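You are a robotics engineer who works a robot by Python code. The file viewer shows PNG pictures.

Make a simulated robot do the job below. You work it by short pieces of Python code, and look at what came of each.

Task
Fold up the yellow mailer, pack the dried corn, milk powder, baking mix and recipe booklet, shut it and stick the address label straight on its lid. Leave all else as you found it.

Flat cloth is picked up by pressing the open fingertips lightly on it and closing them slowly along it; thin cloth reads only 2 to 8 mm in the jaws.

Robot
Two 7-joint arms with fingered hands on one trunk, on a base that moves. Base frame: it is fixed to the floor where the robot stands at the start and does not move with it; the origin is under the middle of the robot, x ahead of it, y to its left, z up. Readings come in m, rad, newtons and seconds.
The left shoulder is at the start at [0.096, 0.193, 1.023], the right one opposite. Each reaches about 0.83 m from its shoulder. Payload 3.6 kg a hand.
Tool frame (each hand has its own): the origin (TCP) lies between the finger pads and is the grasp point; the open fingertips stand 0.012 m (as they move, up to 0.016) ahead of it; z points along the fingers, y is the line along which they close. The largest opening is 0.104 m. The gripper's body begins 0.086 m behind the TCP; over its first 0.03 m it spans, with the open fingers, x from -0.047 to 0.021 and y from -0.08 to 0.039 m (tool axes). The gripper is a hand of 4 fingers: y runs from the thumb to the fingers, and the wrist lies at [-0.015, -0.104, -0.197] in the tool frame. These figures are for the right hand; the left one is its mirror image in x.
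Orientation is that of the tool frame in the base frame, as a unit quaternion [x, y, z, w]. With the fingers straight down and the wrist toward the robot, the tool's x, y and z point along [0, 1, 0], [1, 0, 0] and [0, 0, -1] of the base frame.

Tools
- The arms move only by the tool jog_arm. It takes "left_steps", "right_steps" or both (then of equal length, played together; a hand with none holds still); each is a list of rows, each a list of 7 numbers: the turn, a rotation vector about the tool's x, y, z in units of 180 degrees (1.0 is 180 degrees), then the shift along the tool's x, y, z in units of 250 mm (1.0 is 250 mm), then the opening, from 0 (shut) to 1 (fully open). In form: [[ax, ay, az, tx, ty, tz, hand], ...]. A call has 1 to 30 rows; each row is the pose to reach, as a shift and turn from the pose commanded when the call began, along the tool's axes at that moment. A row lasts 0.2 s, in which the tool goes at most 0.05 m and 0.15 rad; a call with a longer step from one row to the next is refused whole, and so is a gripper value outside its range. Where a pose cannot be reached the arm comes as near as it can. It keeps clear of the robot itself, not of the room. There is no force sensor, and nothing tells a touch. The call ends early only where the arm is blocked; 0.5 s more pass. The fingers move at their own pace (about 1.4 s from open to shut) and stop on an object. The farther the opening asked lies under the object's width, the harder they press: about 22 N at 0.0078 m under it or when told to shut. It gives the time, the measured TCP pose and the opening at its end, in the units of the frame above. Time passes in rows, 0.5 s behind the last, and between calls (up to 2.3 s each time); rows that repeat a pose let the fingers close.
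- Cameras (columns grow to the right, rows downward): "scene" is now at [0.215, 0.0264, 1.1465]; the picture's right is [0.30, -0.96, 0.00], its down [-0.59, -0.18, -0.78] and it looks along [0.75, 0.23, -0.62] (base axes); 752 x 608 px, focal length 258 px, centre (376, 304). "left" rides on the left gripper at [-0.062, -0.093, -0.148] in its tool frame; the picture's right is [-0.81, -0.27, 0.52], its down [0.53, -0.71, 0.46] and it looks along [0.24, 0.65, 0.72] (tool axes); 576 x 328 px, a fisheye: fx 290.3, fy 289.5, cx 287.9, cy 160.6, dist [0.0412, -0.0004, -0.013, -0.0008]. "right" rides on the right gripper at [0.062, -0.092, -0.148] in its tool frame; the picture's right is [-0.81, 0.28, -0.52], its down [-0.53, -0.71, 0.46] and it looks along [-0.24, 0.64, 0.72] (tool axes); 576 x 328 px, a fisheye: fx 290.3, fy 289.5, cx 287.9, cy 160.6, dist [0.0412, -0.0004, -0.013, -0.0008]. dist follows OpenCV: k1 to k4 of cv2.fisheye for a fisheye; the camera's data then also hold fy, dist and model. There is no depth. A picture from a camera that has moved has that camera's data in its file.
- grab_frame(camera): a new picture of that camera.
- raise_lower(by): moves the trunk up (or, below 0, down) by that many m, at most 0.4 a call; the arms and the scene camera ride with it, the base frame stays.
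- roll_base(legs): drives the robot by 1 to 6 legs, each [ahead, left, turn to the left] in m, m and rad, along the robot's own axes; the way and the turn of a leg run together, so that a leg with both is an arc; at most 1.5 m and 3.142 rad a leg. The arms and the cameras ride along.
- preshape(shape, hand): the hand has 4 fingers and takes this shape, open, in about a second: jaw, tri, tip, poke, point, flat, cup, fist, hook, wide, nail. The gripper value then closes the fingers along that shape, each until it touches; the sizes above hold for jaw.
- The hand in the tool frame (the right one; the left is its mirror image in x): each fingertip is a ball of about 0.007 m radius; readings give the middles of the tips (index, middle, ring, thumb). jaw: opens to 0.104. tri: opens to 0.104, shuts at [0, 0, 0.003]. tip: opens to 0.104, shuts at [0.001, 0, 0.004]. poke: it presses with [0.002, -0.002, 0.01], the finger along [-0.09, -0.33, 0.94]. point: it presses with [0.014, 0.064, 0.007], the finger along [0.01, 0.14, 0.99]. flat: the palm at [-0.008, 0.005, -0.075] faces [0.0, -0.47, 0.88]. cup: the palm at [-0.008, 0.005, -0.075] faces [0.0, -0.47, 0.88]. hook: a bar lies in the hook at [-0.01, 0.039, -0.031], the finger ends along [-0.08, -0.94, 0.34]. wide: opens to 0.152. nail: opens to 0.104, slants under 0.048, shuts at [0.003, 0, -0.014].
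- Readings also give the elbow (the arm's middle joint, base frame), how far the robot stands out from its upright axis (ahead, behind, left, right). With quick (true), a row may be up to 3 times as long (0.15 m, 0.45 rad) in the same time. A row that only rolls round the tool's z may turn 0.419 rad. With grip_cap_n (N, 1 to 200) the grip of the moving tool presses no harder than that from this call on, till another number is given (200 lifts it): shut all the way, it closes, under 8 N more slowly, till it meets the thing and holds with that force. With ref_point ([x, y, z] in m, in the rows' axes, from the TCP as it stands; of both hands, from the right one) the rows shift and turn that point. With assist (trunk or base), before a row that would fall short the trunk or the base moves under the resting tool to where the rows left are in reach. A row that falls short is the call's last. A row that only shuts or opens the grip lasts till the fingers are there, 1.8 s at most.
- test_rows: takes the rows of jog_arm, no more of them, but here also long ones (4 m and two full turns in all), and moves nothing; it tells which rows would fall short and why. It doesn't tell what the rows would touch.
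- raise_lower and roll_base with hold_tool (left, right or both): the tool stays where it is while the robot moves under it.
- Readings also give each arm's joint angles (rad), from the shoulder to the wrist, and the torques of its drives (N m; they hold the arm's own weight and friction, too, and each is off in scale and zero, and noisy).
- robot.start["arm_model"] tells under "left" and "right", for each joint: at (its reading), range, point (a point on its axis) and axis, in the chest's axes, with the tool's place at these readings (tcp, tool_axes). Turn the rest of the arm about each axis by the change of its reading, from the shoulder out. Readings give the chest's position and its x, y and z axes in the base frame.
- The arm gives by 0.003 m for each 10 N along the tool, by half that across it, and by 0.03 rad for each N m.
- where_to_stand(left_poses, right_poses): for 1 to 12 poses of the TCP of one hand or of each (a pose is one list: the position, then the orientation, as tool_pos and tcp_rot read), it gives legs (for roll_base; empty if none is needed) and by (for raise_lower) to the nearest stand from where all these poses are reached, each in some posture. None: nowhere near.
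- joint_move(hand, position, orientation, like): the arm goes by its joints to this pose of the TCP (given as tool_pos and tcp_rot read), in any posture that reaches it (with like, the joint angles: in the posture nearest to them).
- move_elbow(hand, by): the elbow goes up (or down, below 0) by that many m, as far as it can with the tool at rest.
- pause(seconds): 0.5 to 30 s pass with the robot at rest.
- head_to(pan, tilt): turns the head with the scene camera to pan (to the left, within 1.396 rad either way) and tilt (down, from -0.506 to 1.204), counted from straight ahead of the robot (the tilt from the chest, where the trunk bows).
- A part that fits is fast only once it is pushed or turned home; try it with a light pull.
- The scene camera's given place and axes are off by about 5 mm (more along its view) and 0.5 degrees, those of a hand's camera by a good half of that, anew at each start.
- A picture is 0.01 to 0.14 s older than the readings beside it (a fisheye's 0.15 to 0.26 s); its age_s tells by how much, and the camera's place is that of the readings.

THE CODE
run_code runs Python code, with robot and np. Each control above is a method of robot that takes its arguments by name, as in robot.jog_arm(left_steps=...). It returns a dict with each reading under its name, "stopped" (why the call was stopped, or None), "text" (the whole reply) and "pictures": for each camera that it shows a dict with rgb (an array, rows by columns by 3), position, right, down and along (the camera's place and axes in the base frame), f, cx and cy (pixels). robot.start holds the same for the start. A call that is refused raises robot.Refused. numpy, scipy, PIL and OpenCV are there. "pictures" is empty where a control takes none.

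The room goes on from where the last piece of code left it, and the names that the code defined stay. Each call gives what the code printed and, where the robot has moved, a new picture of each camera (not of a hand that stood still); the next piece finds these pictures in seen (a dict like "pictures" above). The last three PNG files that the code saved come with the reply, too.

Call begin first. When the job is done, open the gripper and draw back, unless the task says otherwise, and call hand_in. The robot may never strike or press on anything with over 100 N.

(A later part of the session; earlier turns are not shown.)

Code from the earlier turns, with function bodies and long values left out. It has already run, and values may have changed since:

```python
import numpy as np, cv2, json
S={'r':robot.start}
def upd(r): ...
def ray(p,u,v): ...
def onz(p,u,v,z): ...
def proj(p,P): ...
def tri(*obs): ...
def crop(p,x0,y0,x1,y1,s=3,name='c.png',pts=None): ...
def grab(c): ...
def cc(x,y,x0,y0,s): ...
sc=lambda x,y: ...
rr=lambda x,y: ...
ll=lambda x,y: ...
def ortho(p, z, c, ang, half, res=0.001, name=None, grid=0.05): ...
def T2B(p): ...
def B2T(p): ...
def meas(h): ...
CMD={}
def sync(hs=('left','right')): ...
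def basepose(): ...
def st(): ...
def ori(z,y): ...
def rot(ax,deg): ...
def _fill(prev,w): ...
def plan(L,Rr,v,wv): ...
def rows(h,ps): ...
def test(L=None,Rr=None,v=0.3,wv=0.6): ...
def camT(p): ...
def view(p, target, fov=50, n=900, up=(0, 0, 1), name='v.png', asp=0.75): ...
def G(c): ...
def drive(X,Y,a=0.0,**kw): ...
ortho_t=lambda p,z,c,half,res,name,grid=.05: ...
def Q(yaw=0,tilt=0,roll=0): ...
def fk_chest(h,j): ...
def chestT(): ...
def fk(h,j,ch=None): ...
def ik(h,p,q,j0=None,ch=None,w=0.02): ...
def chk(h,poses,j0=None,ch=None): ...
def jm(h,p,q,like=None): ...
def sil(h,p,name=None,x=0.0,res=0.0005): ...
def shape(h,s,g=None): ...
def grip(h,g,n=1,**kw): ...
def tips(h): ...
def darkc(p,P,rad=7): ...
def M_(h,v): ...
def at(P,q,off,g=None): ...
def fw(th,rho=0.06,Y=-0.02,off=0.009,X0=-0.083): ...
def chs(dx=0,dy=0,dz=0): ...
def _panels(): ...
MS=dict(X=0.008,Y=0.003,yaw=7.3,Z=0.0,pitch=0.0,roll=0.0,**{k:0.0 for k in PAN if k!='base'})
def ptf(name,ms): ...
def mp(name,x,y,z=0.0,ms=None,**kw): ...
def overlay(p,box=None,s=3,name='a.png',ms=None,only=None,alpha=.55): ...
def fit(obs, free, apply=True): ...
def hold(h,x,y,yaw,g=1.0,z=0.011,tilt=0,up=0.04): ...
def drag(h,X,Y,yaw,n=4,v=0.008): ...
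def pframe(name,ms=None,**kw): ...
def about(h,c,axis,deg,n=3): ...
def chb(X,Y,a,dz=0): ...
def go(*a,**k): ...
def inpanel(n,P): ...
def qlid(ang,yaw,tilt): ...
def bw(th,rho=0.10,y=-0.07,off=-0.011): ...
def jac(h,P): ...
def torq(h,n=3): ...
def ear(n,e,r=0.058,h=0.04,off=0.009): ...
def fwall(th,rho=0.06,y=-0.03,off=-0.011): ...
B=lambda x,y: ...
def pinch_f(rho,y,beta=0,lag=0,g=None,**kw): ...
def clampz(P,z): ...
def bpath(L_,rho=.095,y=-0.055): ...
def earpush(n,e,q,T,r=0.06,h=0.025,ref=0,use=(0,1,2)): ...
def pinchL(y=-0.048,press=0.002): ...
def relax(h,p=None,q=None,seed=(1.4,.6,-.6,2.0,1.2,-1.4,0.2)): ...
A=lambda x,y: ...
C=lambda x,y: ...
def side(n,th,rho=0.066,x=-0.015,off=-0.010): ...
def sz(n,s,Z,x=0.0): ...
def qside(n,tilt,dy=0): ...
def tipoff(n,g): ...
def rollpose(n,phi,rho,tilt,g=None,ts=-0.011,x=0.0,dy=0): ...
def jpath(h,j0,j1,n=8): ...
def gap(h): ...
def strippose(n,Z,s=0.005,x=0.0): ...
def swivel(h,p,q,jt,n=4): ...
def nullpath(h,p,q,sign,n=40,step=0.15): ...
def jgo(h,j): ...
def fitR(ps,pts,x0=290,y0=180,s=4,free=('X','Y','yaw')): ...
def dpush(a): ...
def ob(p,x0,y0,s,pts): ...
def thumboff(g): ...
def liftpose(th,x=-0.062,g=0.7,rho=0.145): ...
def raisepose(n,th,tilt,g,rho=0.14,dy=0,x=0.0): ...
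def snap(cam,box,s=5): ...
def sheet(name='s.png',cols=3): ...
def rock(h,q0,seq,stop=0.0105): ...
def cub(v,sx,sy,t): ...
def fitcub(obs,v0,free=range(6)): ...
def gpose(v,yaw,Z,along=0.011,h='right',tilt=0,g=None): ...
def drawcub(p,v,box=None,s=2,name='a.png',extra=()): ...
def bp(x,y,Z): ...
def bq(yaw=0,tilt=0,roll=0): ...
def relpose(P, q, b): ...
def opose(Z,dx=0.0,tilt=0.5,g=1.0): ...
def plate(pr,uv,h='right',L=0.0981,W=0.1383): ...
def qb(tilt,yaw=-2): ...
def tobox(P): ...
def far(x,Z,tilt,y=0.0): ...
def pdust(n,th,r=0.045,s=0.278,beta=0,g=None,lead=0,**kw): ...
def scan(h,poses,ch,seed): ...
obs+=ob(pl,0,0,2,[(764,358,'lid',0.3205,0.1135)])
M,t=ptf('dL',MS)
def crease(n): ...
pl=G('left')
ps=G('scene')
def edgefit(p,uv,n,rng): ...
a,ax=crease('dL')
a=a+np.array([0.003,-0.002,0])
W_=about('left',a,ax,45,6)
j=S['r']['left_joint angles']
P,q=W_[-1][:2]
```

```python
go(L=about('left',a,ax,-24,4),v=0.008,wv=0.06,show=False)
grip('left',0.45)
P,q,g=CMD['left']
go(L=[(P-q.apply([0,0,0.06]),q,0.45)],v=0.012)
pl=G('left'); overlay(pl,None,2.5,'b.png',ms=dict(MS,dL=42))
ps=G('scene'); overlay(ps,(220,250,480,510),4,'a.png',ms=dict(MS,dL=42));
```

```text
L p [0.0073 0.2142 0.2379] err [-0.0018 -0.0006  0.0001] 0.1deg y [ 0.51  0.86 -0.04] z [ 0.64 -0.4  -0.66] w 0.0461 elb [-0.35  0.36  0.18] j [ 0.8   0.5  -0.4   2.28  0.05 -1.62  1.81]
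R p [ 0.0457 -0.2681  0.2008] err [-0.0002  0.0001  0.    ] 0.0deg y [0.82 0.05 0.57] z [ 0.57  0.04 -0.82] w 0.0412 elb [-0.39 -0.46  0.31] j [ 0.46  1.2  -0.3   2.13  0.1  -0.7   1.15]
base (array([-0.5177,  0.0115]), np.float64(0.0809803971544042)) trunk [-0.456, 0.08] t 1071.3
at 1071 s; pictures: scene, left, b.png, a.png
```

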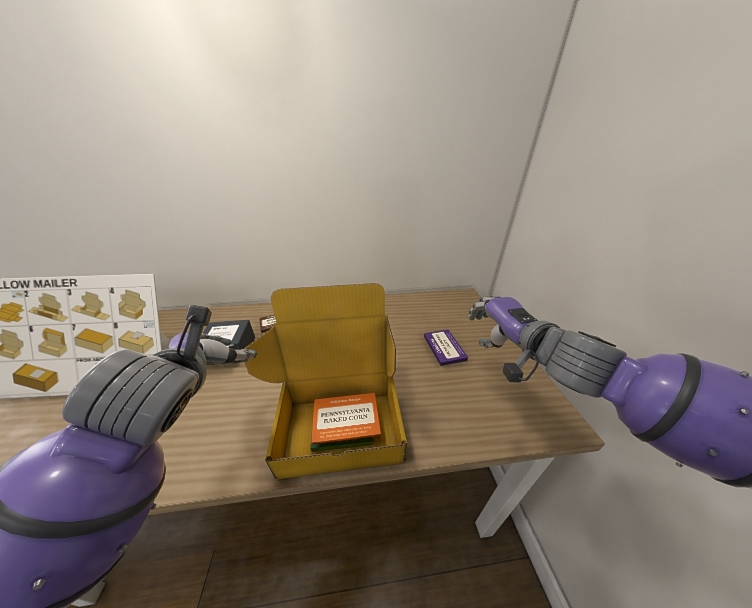

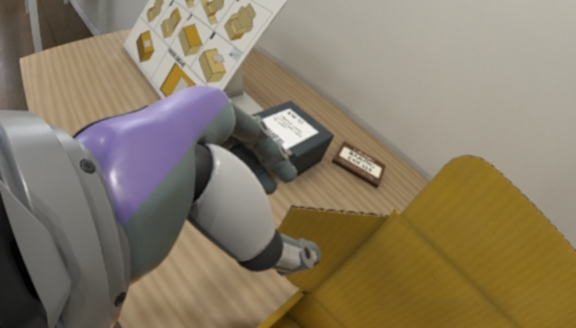

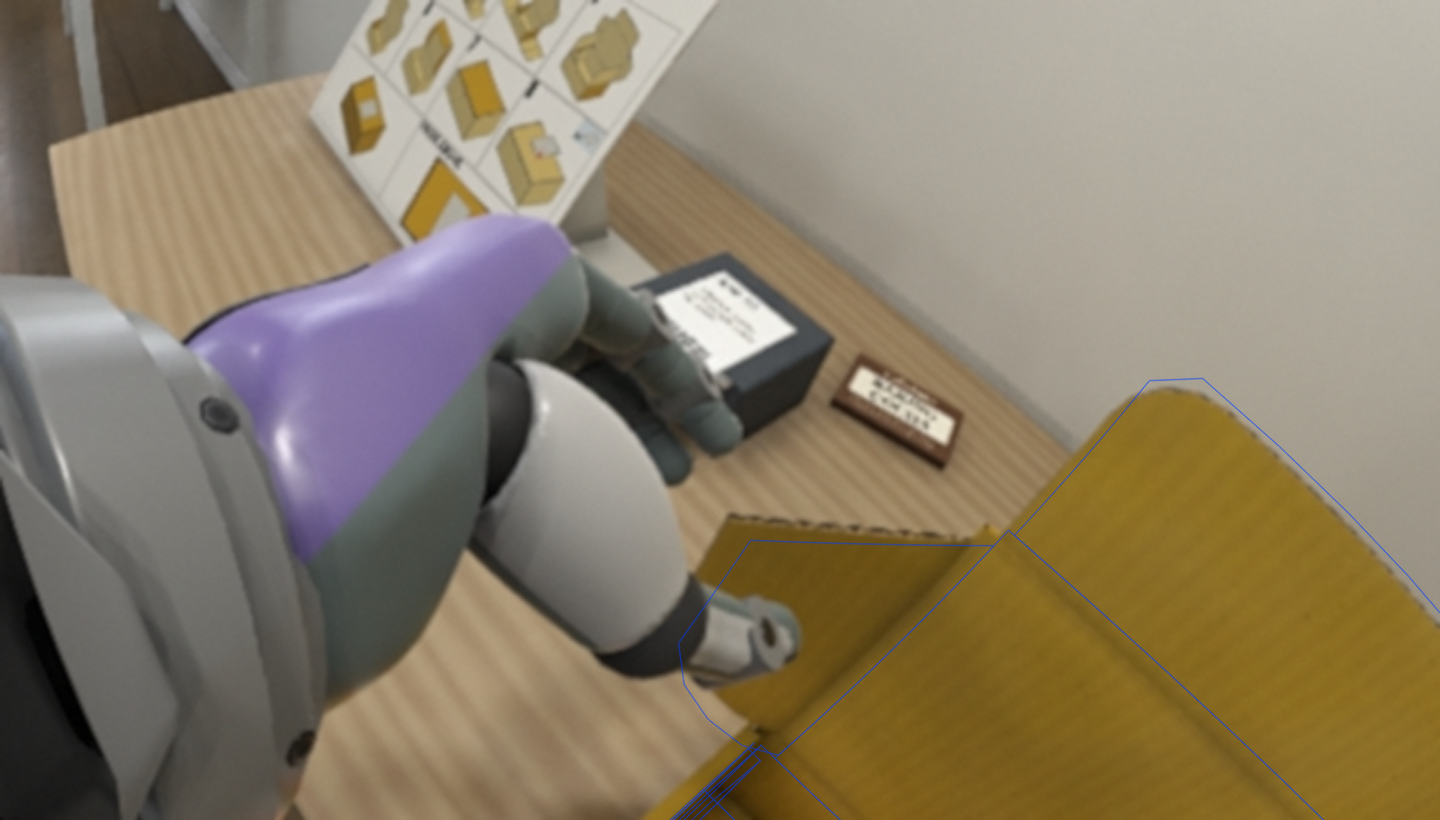

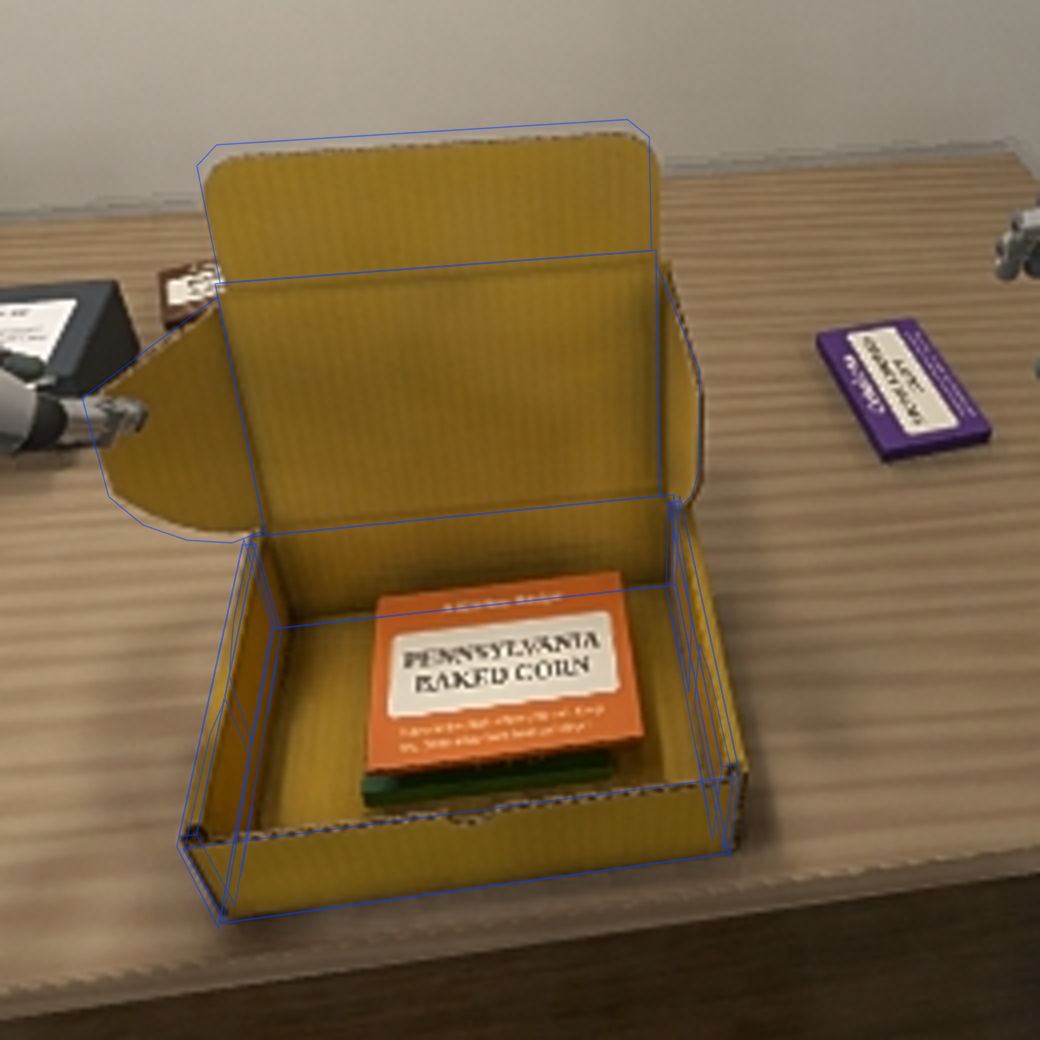

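```python
obs=ob(ps,220,250,4,[(228,917,'base',-0.08,0.124),(733,852,'base',-0.08,-0.124),(218,286,'lid',0.3205,0.1135),(667,260,'lid',0.3205,-0.1135),(88,400,'dL',0.289,0.187),(701,384,'dR',0.289,-0.187),(186,843,'f',-0.1612,0.122),(744,779,'f',-0.1612,-0.122)])
obs+=ob(pl,0,0,2.5,[(990,524,'lid',0.3205,0.1135),(729,514,'dL',0.289,0.187),(757,729,'b',0.1605,0.122)])
fit(obs,['X','Y','yaw','lid','dL','dR'])
A=tri((ps,*cc(218,286,220,250,4)),(pl,*cc(990,524,0,0,2.5))); B=tri((ps,*cc(88,400,220,250,4)),(pl,*cc(729,514,0,0,2.5)))
print(tobox(A[0]),A[1],tobox(B[0]),B[1], tobox(mp('lid',0.3205,0.1135)),tobox(mp('dL',0.289,0.187)))
```

```text
{'X': -0.0309, 'Y': 0.0491, 'yaw': 0.6063, 'lid': -5.7306, 'dL': 32.8726, 'dR': 80.9021} res [-2.3  0.5 -2.7 -1.3 -2.9  0.6 -3.7 -1.7 -5.6 -0.5 -0.2 -1.2 -1.3  0.3 -3.8 -2.2  2.8  3.3  1.8  1.3  1.   3.8]
[0.1297 0.1153 0.2252] [0.0009, 0.0009] [0.0874 0.1821 0.1894] [0.0038, 0.0038] [0.1085 0.1135 0.241 ] [0.0643 0.1752 0.216 ]
at 1071 s; pictures: none, as the robot has not moved
```

```python
go(Rr=[((-0.03,-0.24,0.21),Q(35,45),0.4)],v=0.02,wv=0.12)
pr=G('right'); overlay(pr,(0,0,330,328),3.2,'b.png');
```

```text
L p [0.0073 0.2144 0.2378] err [-0.0019 -0.0004  0.    ] 0.1deg y [ 0.51  0.86 -0.04] z [ 0.64 -0.4  -0.66] w 0.0461 elb [-0.36  0.35  0.18] j [ 0.8   0.5  -0.4   2.28  0.05 -1.62  1.81]
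R p [-0.0285 -0.2369  0.2124] err [0.0015 0.0031 0.0024] 0.1deg y [0.58 0.41 0.71] z [ 0.58  0.41 -0.71] w 0.0412 elb [-0.46 -0.48  0.34] j [-0.28  1.25  0.33  2.09 -0.08  0.13  1.23]
base (array([-0.5177,  0.0115]), np.float64(0.0809803971544042)) trunk [-0.456, 0.08] t 1072.8
at 1073 s; pictures: scene, right, b.png
```

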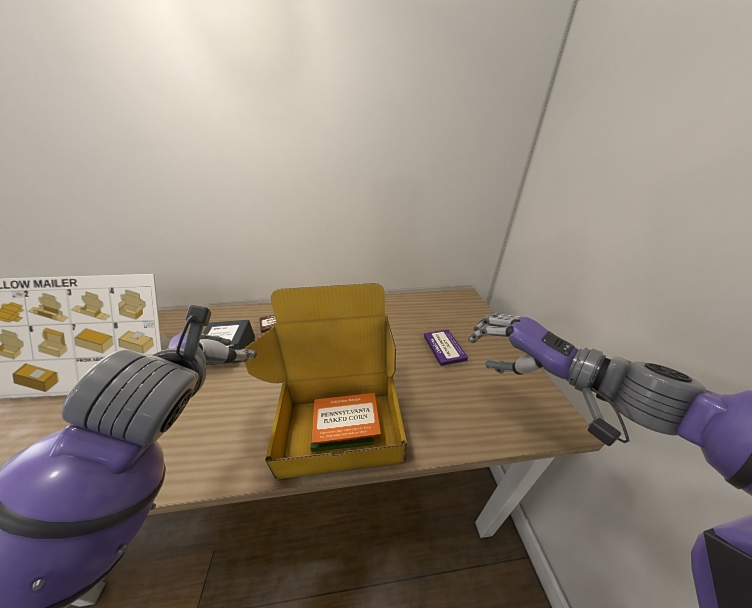

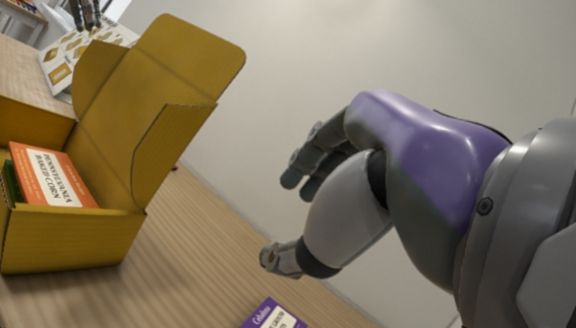

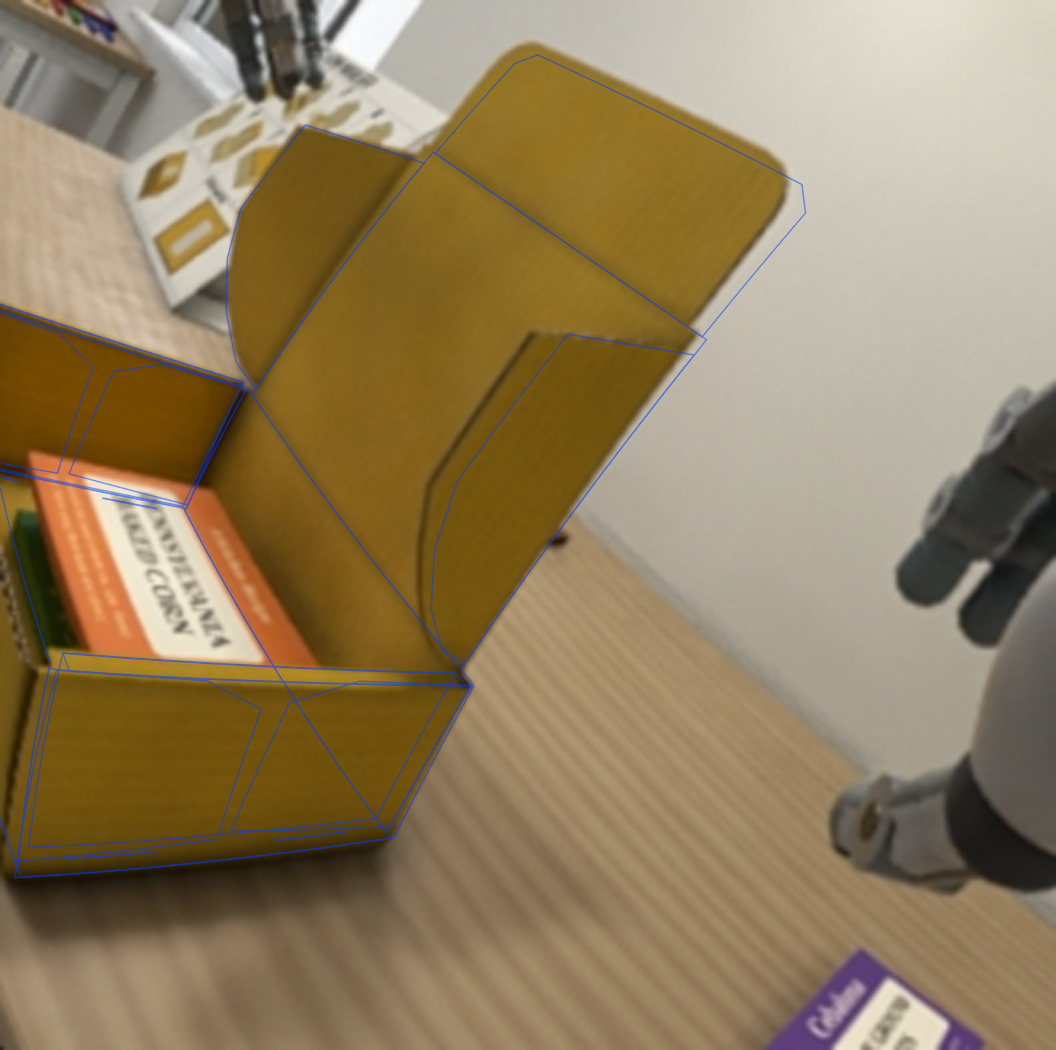

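```python
obs2=ob(pr,0,0,3.2,[(431,148,'lid',0.3205,0.1135),(695,333,'lid',0.3205,-0.1135),(303,125,'dL',0.289,0.187),(531,333,'dR',0.289,-0.187),(388,838,'base',0.08,-0.124),(5,878,'base',-0.08,-0.124),(40,668,'f',-0.1612,-0.122)])
fit(obs+obs2+obs[-3:]+obs2,['X','Y','yaw','lid','dL','dR'])
print(tri((pr,*cc(303,125,0,0,3.2)),(pl,*cc(729,514,0,0,2.5))),mp('dL',0.289,0.187))
print(tri((pr,*cc(431,148,0,0,3.2)),(pl,*cc(990,524,0,0,2.5))),mp('lid',0.3205,0.1135))
```

```text
{'X': -0.0313, 'Y': 0.0499, 'yaw': 0.0026, 'lid': -4.2737, 'dL': 31.0343, 'dR': 85.0744} res [-3.1  0.1 -3.3 -0.3 -3.1  1.4 -3.2 -0.3 -6.3 -0.2 -2.7  1.7 -2.2 -0.1 -4.5 -1.2  1.8  5.2  0.2  0.5  1.6  3.3 -0.5  0.1  1.4  0.2  0.1  0.   3.8
 -3.1 -0.8 -0.4  2.4 -2.4  0.9 -3.   1.8  5.2  0.2  0.5  1.6  3.3 -0.5  0.1  1.4  0.2  0.1  0.   3.8 -3.1 -0.8 -0.4  2.4 -2.4  0.9 -3. ]
(array([0.0317, 0.2269, 0.2152]), [0.0002, 0.0002]) [0.0316 0.2264 0.2152]
(array([0.0761, 0.1669, 0.2421]), [0.0001, 0.0001]) [0.0732 0.1635 0.2416]
at 1073 s; pictures: none, as the robot has not moved
```

```python
def pd(t,l=0,g=0,out=0):
    P,q,g=pdust('dL',t,beta=55,s=0.272,lead=l,g=g); return (P+np.array([0.002,0.0015,0])-q.apply([0,0,out]),q,g)
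go(L=[pd(31,0,0.45,0.055),pd(31,0,0.35)],v=0.012,wv=0.08,show=False)
print(grip('left',0.1,1,grip_cap_n=22),grip('left',0.0,2,grip_cap_n=22),S['r']['left_fingertips'])
pl=G('left'); overlay(pl,None,2,'c.png')
go(L=[pd(t,l) for t,l in ((40,4),(50,6),(60,6),(70,6),(80,6))],v=0.008,wv=0.06)
MS['dL']=80
pl=G('left'); overlay(pl,None,2,'b.png'); print(S['r']['left_fingertips'])
pr=G('right'); overlay(pr,(0,0,330,328),3.2,'a.png');
```

```text
0.0105 0.0002 [[-0.0062, 0.005, 0.0038], [0.0108, 0.006, 0.0026], [0.0268, 0.0061, -0.0001], [0.0, -0.007, 0.0037]]
L p [0.0237 0.1724 0.2001] err [-0.0014 -0.0003  0.001 ] 0.3deg y [ 0.07  1.   -0.01] z [ 0.74 -0.06 -0.67] w 0.0002 elb [-0.32  0.24  0.16] j [ 0.86  0.13 -0.63  2.   -0.59 -1.88  2.02]
R p [-0.0285 -0.2371  0.2126] err [0.0015 0.0029 0.0026] 0.3deg y [0.58 0.41 0.71] z [ 0.58  0.4  -0.71] w 0.0412 elb [-0.46 -0.48  0.34] j [-0.28  1.25  0.33  2.09 -0.08  0.13  1.23]
base (array([-0.5177,  0.0115]), np.float64(0.0809803971544042)) trunk [-0.456, 0.08] t 1082.1
[[-0.0073, 0.0051, 0.0042], [0.0121, 0.0062, 0.0043], [0.028, 0.0077, -0.0005], [0.0008, -0.0073, 0.0029]]
at 1082 s; pictures: scene, left, c.png, b.png, a.png
```

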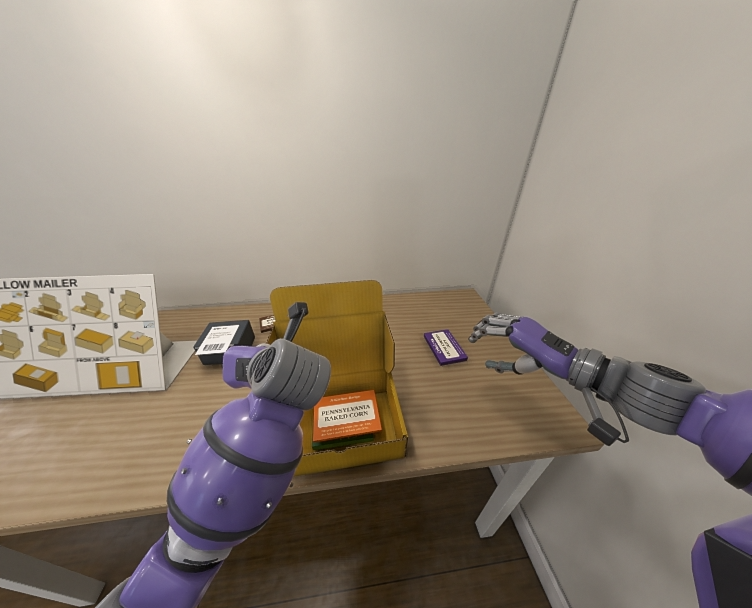

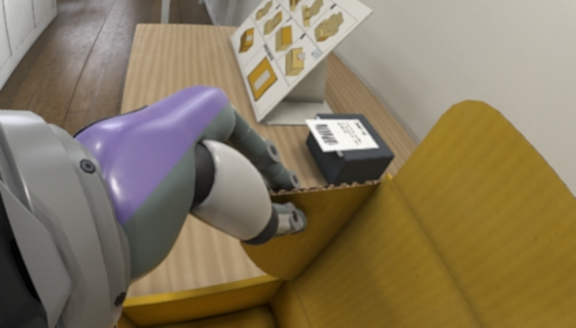

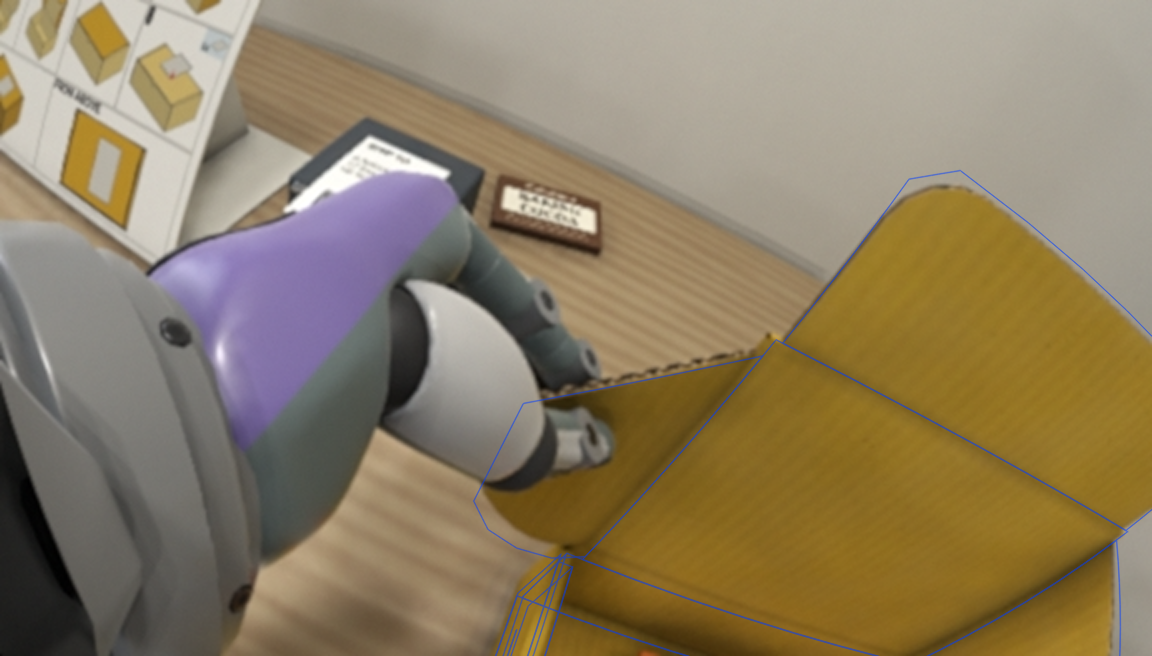

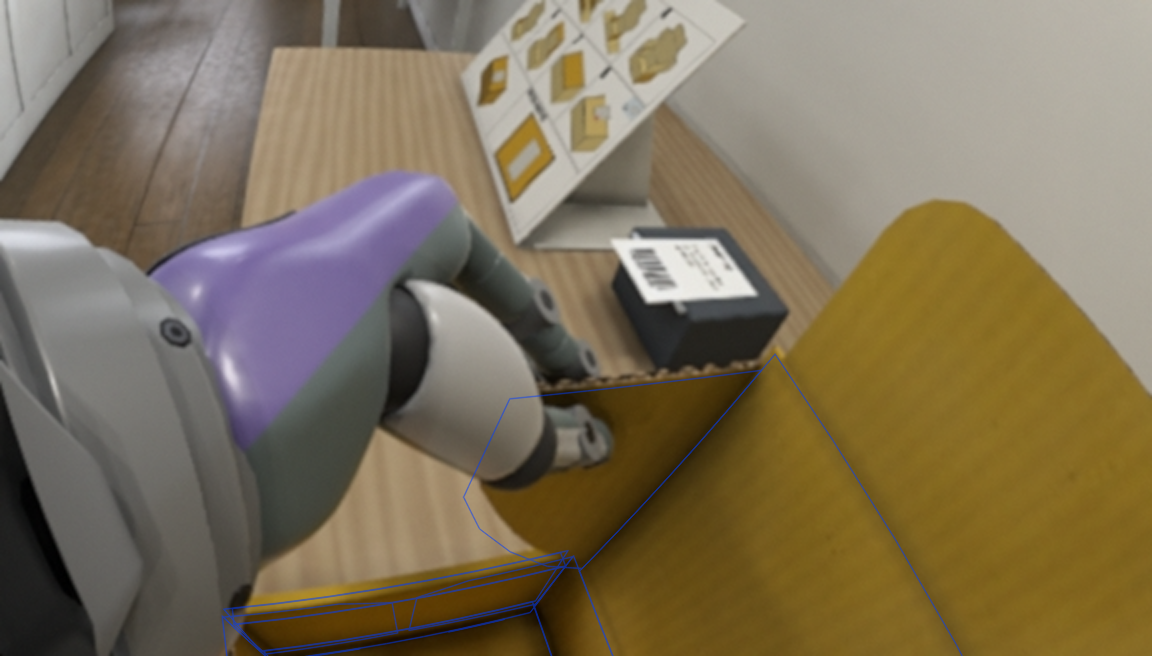

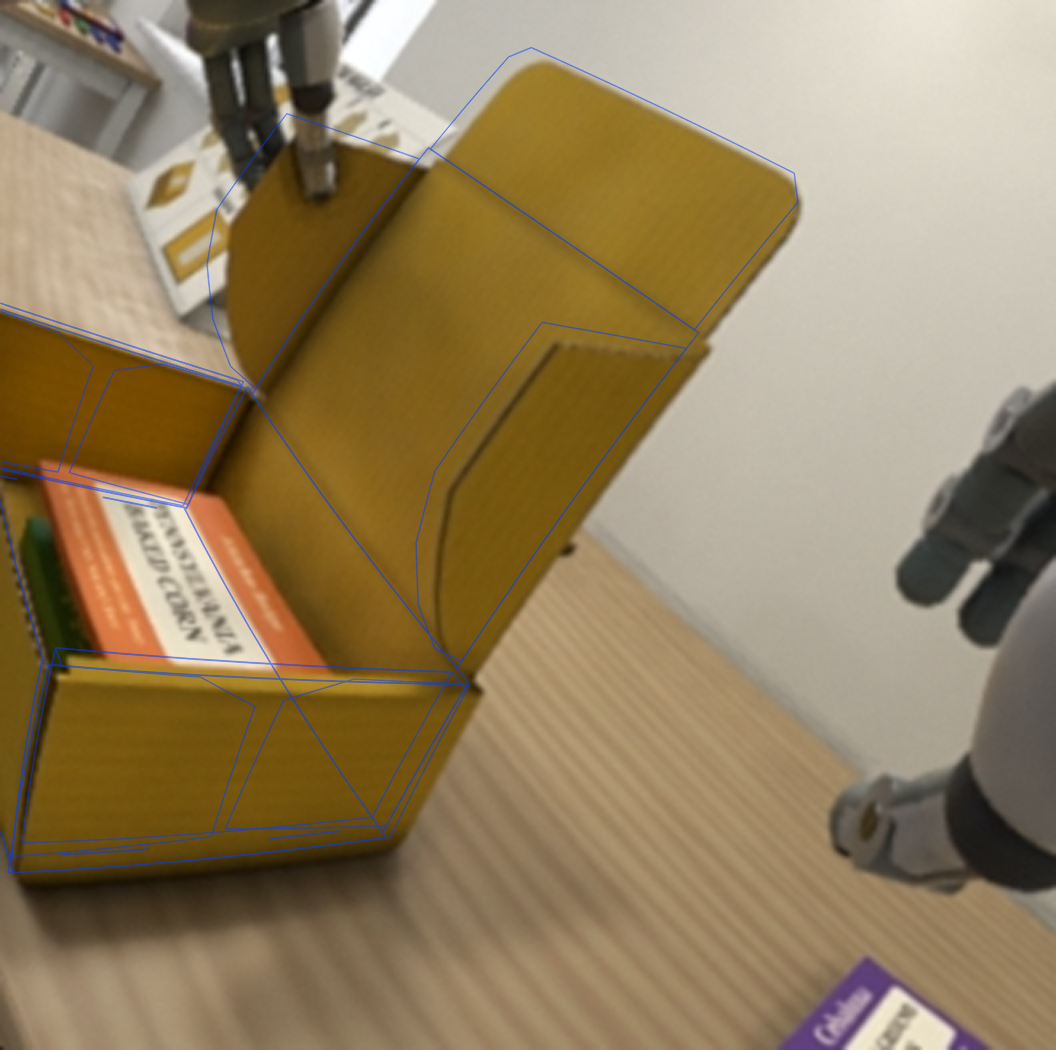

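```python
W_=[pd(t,5) for t in (90,99,107,114)]
r=test(L=W_)
if 'every row' in r['text']:
    go(L=W_,v=0.008,wv=0.06)
    MS['dL']=114
    pl=G('left'); overlay(pl,None,2,'a.png')
    upd(robot.pause(seconds=5))
    go(L=[pd(t,l) for t,l in ((104,4),(96,2),(86,0))],v=0.008,wv=0.06,show=False)
    grip('left',0.4)
    MS['dL']=86
    P,q,g=CMD['left']
    go(L=[(P-q.apply([0,0,0.06]),q,0.4)],v=0.012)
    pl=G('left'); overlay(pl,None,2.5,'b.png')
    pr=G('right'); overlay(pr,(0,0,330,328),3.2,'c.png')
```

```text
every row is in reach
left fingertips at the last pose, as now bent (base frame): [[0.626, 0.134, 1.002], [0.619, 0.124, 0.989], [0.613, 0.112, 0.98], [0.635, 0.125, 0.997]]
L p [0.025  0.1468 0.1999] err [-0.0032  0.0002  0.0012] 0.2deg y [-0.48  0.88  0.06] z [ 0.64  0.39 -0.66] w 0.0002 elb [-0.29  0.1   0.2 ] j [ 0.96 -0.34 -0.48  1.43 -1.21 -2.01  2.24]
R p [-0.0284 -0.2373  0.2123] err [0.0016 0.0027 0.0023] 0.2deg y [0.58 0.4  0.71] z [ 0.58  0.4  -0.71] w 0.0412 elb [-0.46 -0.48  0.34] j [-0.28  1.25  0.33  2.09 -0.08  0.13  1.23]
base (array([-0.5177,  0.0115]), np.float64(0.0809803971544042)) trunk [-0.456, 0.08] t 1085.1
L p [-0.0225  0.1725  0.2409] err [-0.0027  0.001   0.0014] 0.1deg y [ 0.07  1.   -0.01] z [ 0.74 -0.06 -0.67] w 0.0386 elb [-0.33  0.22  0.15] j [ 0.82  0.06 -0.6   2.2  -0.71 -2.01  1.83]
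R p [-0.0284 -0.2376  0.2121] err [0.0016 0.0024 0.0021] 0.2deg y [0.58 0.4  0.71] z [ 0.58  0.4  -0.71] w 0.0412 elb [-0.46 -0.48  0.34] j [-0.28  1.25  0.33  2.09 -0.08  0.13  1.23]
base (array([-0.5177,  0.0115]), np.float64(0.0809803971544042)) trunk [-0.456, 0.08] t 1095.9
at 1096 s; pictures: scene, left, a.png, b.png, c.png
```

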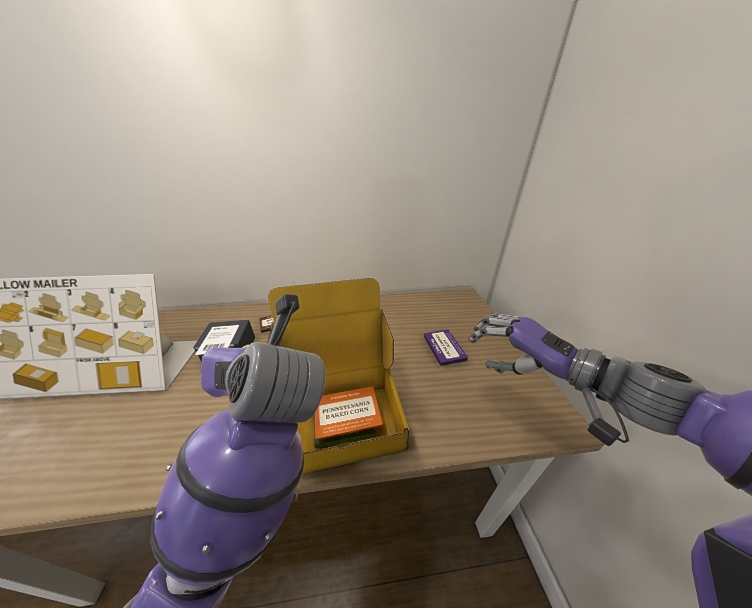

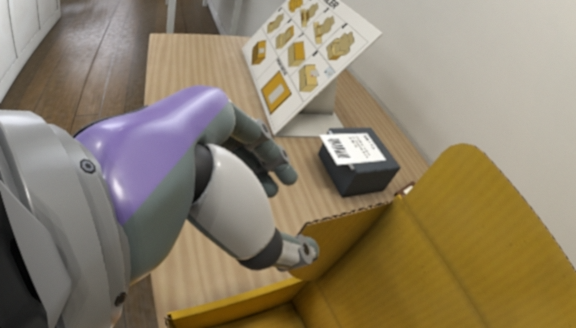

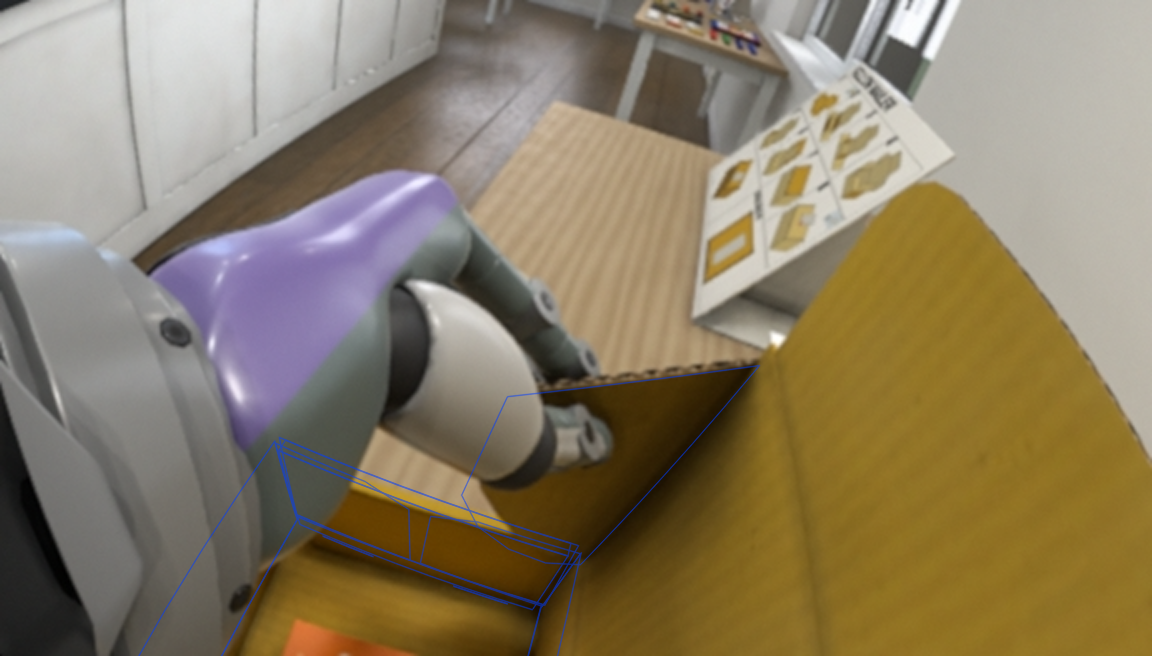

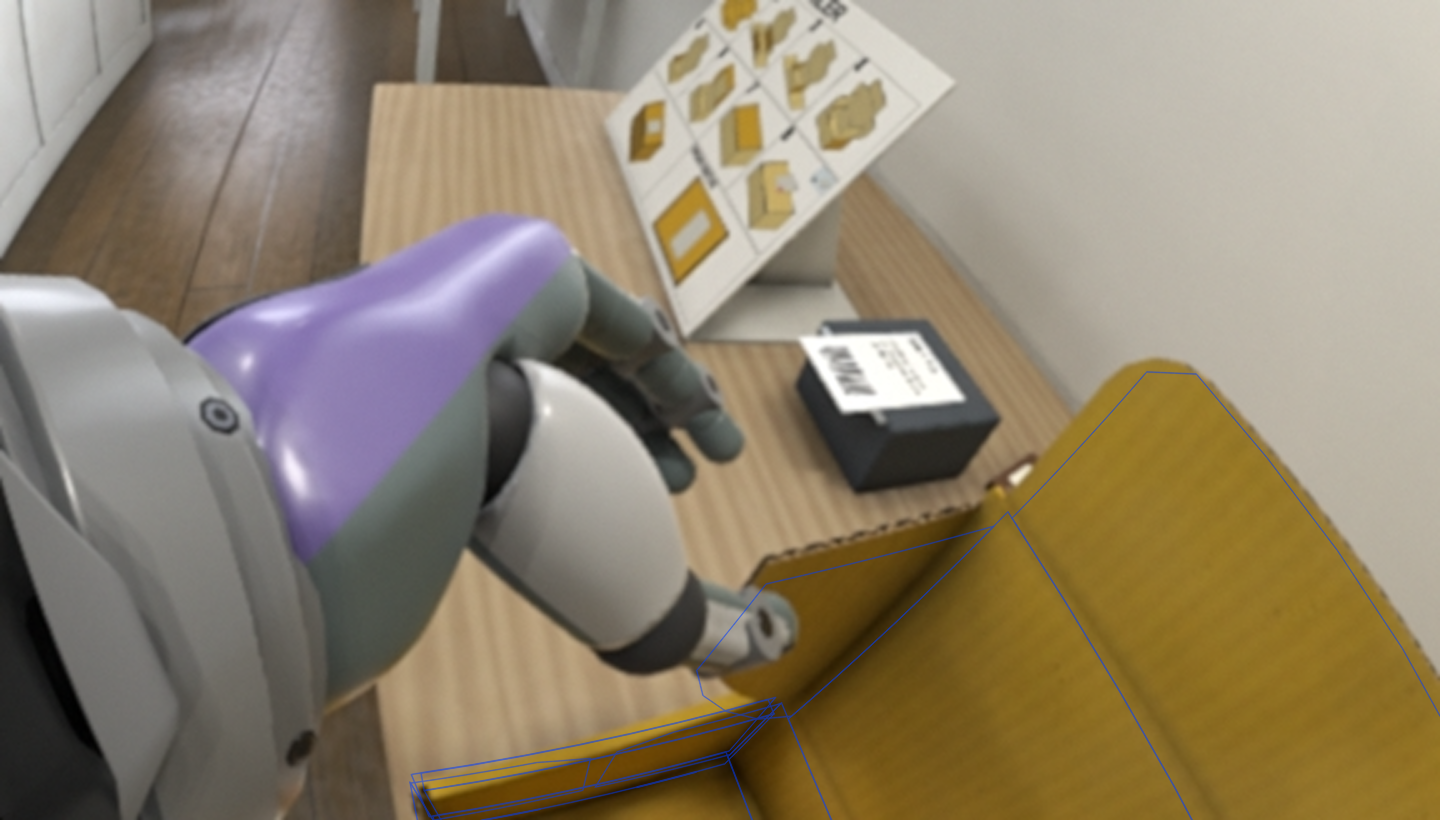

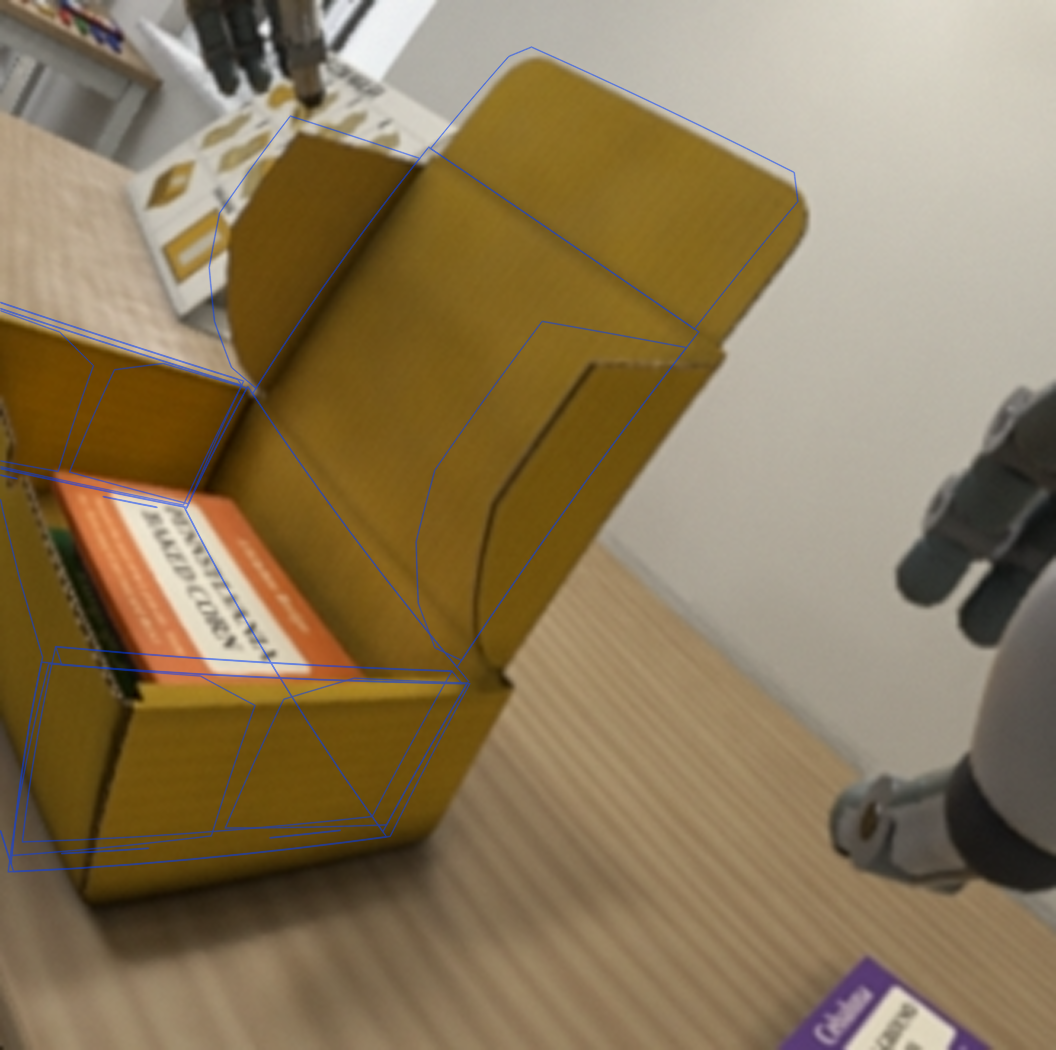

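```python
go(L=[((-0.06,0.24,0.25),Q(30,35),0.4),((-0.06,0.33,0.22),Q(-25,42),0.4)],v=0.02,wv=0.14)
pl=G('left'); crop(pl,246,0,576,328,3.2,'b.png')
pr=G('right'); crop(pr,0,0,330,328,3.2,'c.png')
ps=G('scene'); crop(ps,220,250,480,510,4,'a.png')
```

```text
NOTE {'left hand out of reach, approached as far as the arm can': 'row 10 (row 10: joint 4 at its end (1 is at the shoulder); short by 0.004 m and 0.035 rad)'}
L p [-0.0613  0.2489  0.246 ] err [0. 0. 0.] 0.0deg y [0.74 0.34 0.58] z [ 0.53  0.23 -0.81] w 0.0386 elb [-0.4   0.34  0.16] j [ 0.62  0.47 -0.44  2.51 -0.41 -1.63  0.76]
R p [-0.0283 -0.2374  0.2122] err [0.0017 0.0026 0.0022] 0.2deg y [0.58 0.4  0.71] z [ 0.58  0.4  -0.71] w 0.0412 elb [-0.45 -0.48  0.34] j [-0.29  1.25  0.34  2.09 -0.08  0.13  1.23]
base (array([-0.5177,  0.0115]), np.float64(0.0809803971544042)) trunk [-0.456, 0.08] t 1098.4
Traceback (most recent call last):
  File "code248", line 1, in <module>
    go(L=[((-0.06,0.24,0.25),Q(30,35),0.4),((-0.06,0.33,0.22),Q(-25,42),0.4)],v=0.02,wv=0.14)
    ~~^^^^^^^^^^^^^^^^^^^^^^^^^^^^^^^^^^^^^^^^^^^^^^^^^^^^^^^^^^^^^^^^^^^^^^^^^^^^^^^^^^^^^^^
  File "code39", line 4, in go
    if not _go(*a,**k): raise RuntimeError('move fell short')
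                        ^^^^^^^^^^^^^^^^^^^^^^^^^^^^^^^^^^^^^
RuntimeError: move fell short
at 1098 s; pictures: scene, left
```

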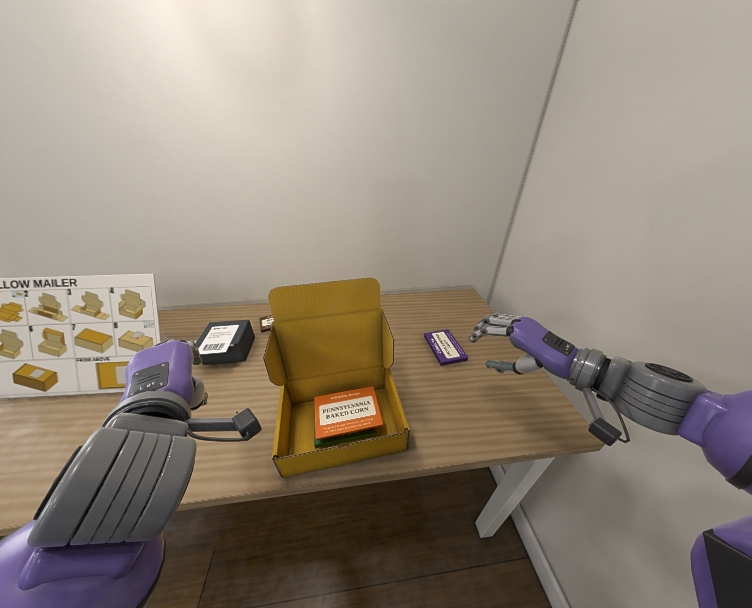

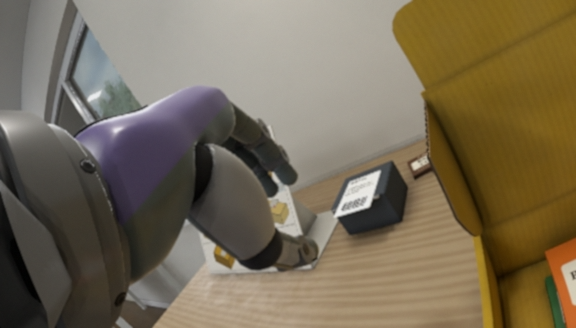

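```python
drive(-0.62,0.06,np.radians(3))
go(L=[((-0.07,0.33,0.22),Q(-25,42),0.4)],Rr=[((-0.05,-0.19,0.21),Q(30,42),0.4)],v=0.02,wv=0.12)
upd(robot.head_to(pan=0.0,tilt=0.65))
pl=G('left'); crop(pl,246,0,576,328,3.2,'b.png')
pr=G('right'); crop(pr,0,0,330,328,3.2,'c.png')
ps=G('scene'); crop(ps,260,210,500,450,4,'a.png')
```

```text
L p [-0.1539  0.2854  0.2474] err [0. 0. 0.] 0.0deg y [0.75 0.32 0.58] z [ 0.54  0.21 -0.81] w 0.0386 elb [-0.49  0.39  0.16] j [ 0.62  0.47 -0.44  2.51 -0.4  -1.63  0.76]
R p [-0.1383 -0.2054  0.2116] err [0. 0. 0.] 0.0deg y [0.59 0.39 0.71] z [ 0.59  0.39 -0.71] w 0.0412 elb [-0.57 -0.43  0.34] j [-0.29  1.25  0.34  2.09 -0.08  0.13  1.23]
base (array([-0.6165,  0.0581]), np.float64(0.05098039715440428)) trunk [-0.456, 0.081] t 1100.1
L p [-0.0705  0.3298  0.2214] err [-0.0005 -0.0002  0.0014] 0.3deg y [ 0.67 -0.32  0.67] z [ 0.6  -0.28 -0.75] w 0.0386 elb [-0.52  0.54  0.32] j [ 0.8   1.24 -0.62  1.94  0.8  -0.14  0.42]
R p [-0.0503 -0.1893  0.2107] err [-0.0003  0.0007  0.0007] 0.3deg y [0.64 0.38 0.67] z [ 0.58  0.34 -0.74] w 0.0412 elb [-0.48 -0.43  0.35] j [ 0.83  1.33 -0.73  1.89 -0.02 -0.01  1.29]
base (array([-0.6168,  0.0582]), np.float64(0.05098039715440428)) trunk [-0.456, 0.081] t 1102.3
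at 1103 s; pictures: scene, right, left, b.png, c.png, a.png
```

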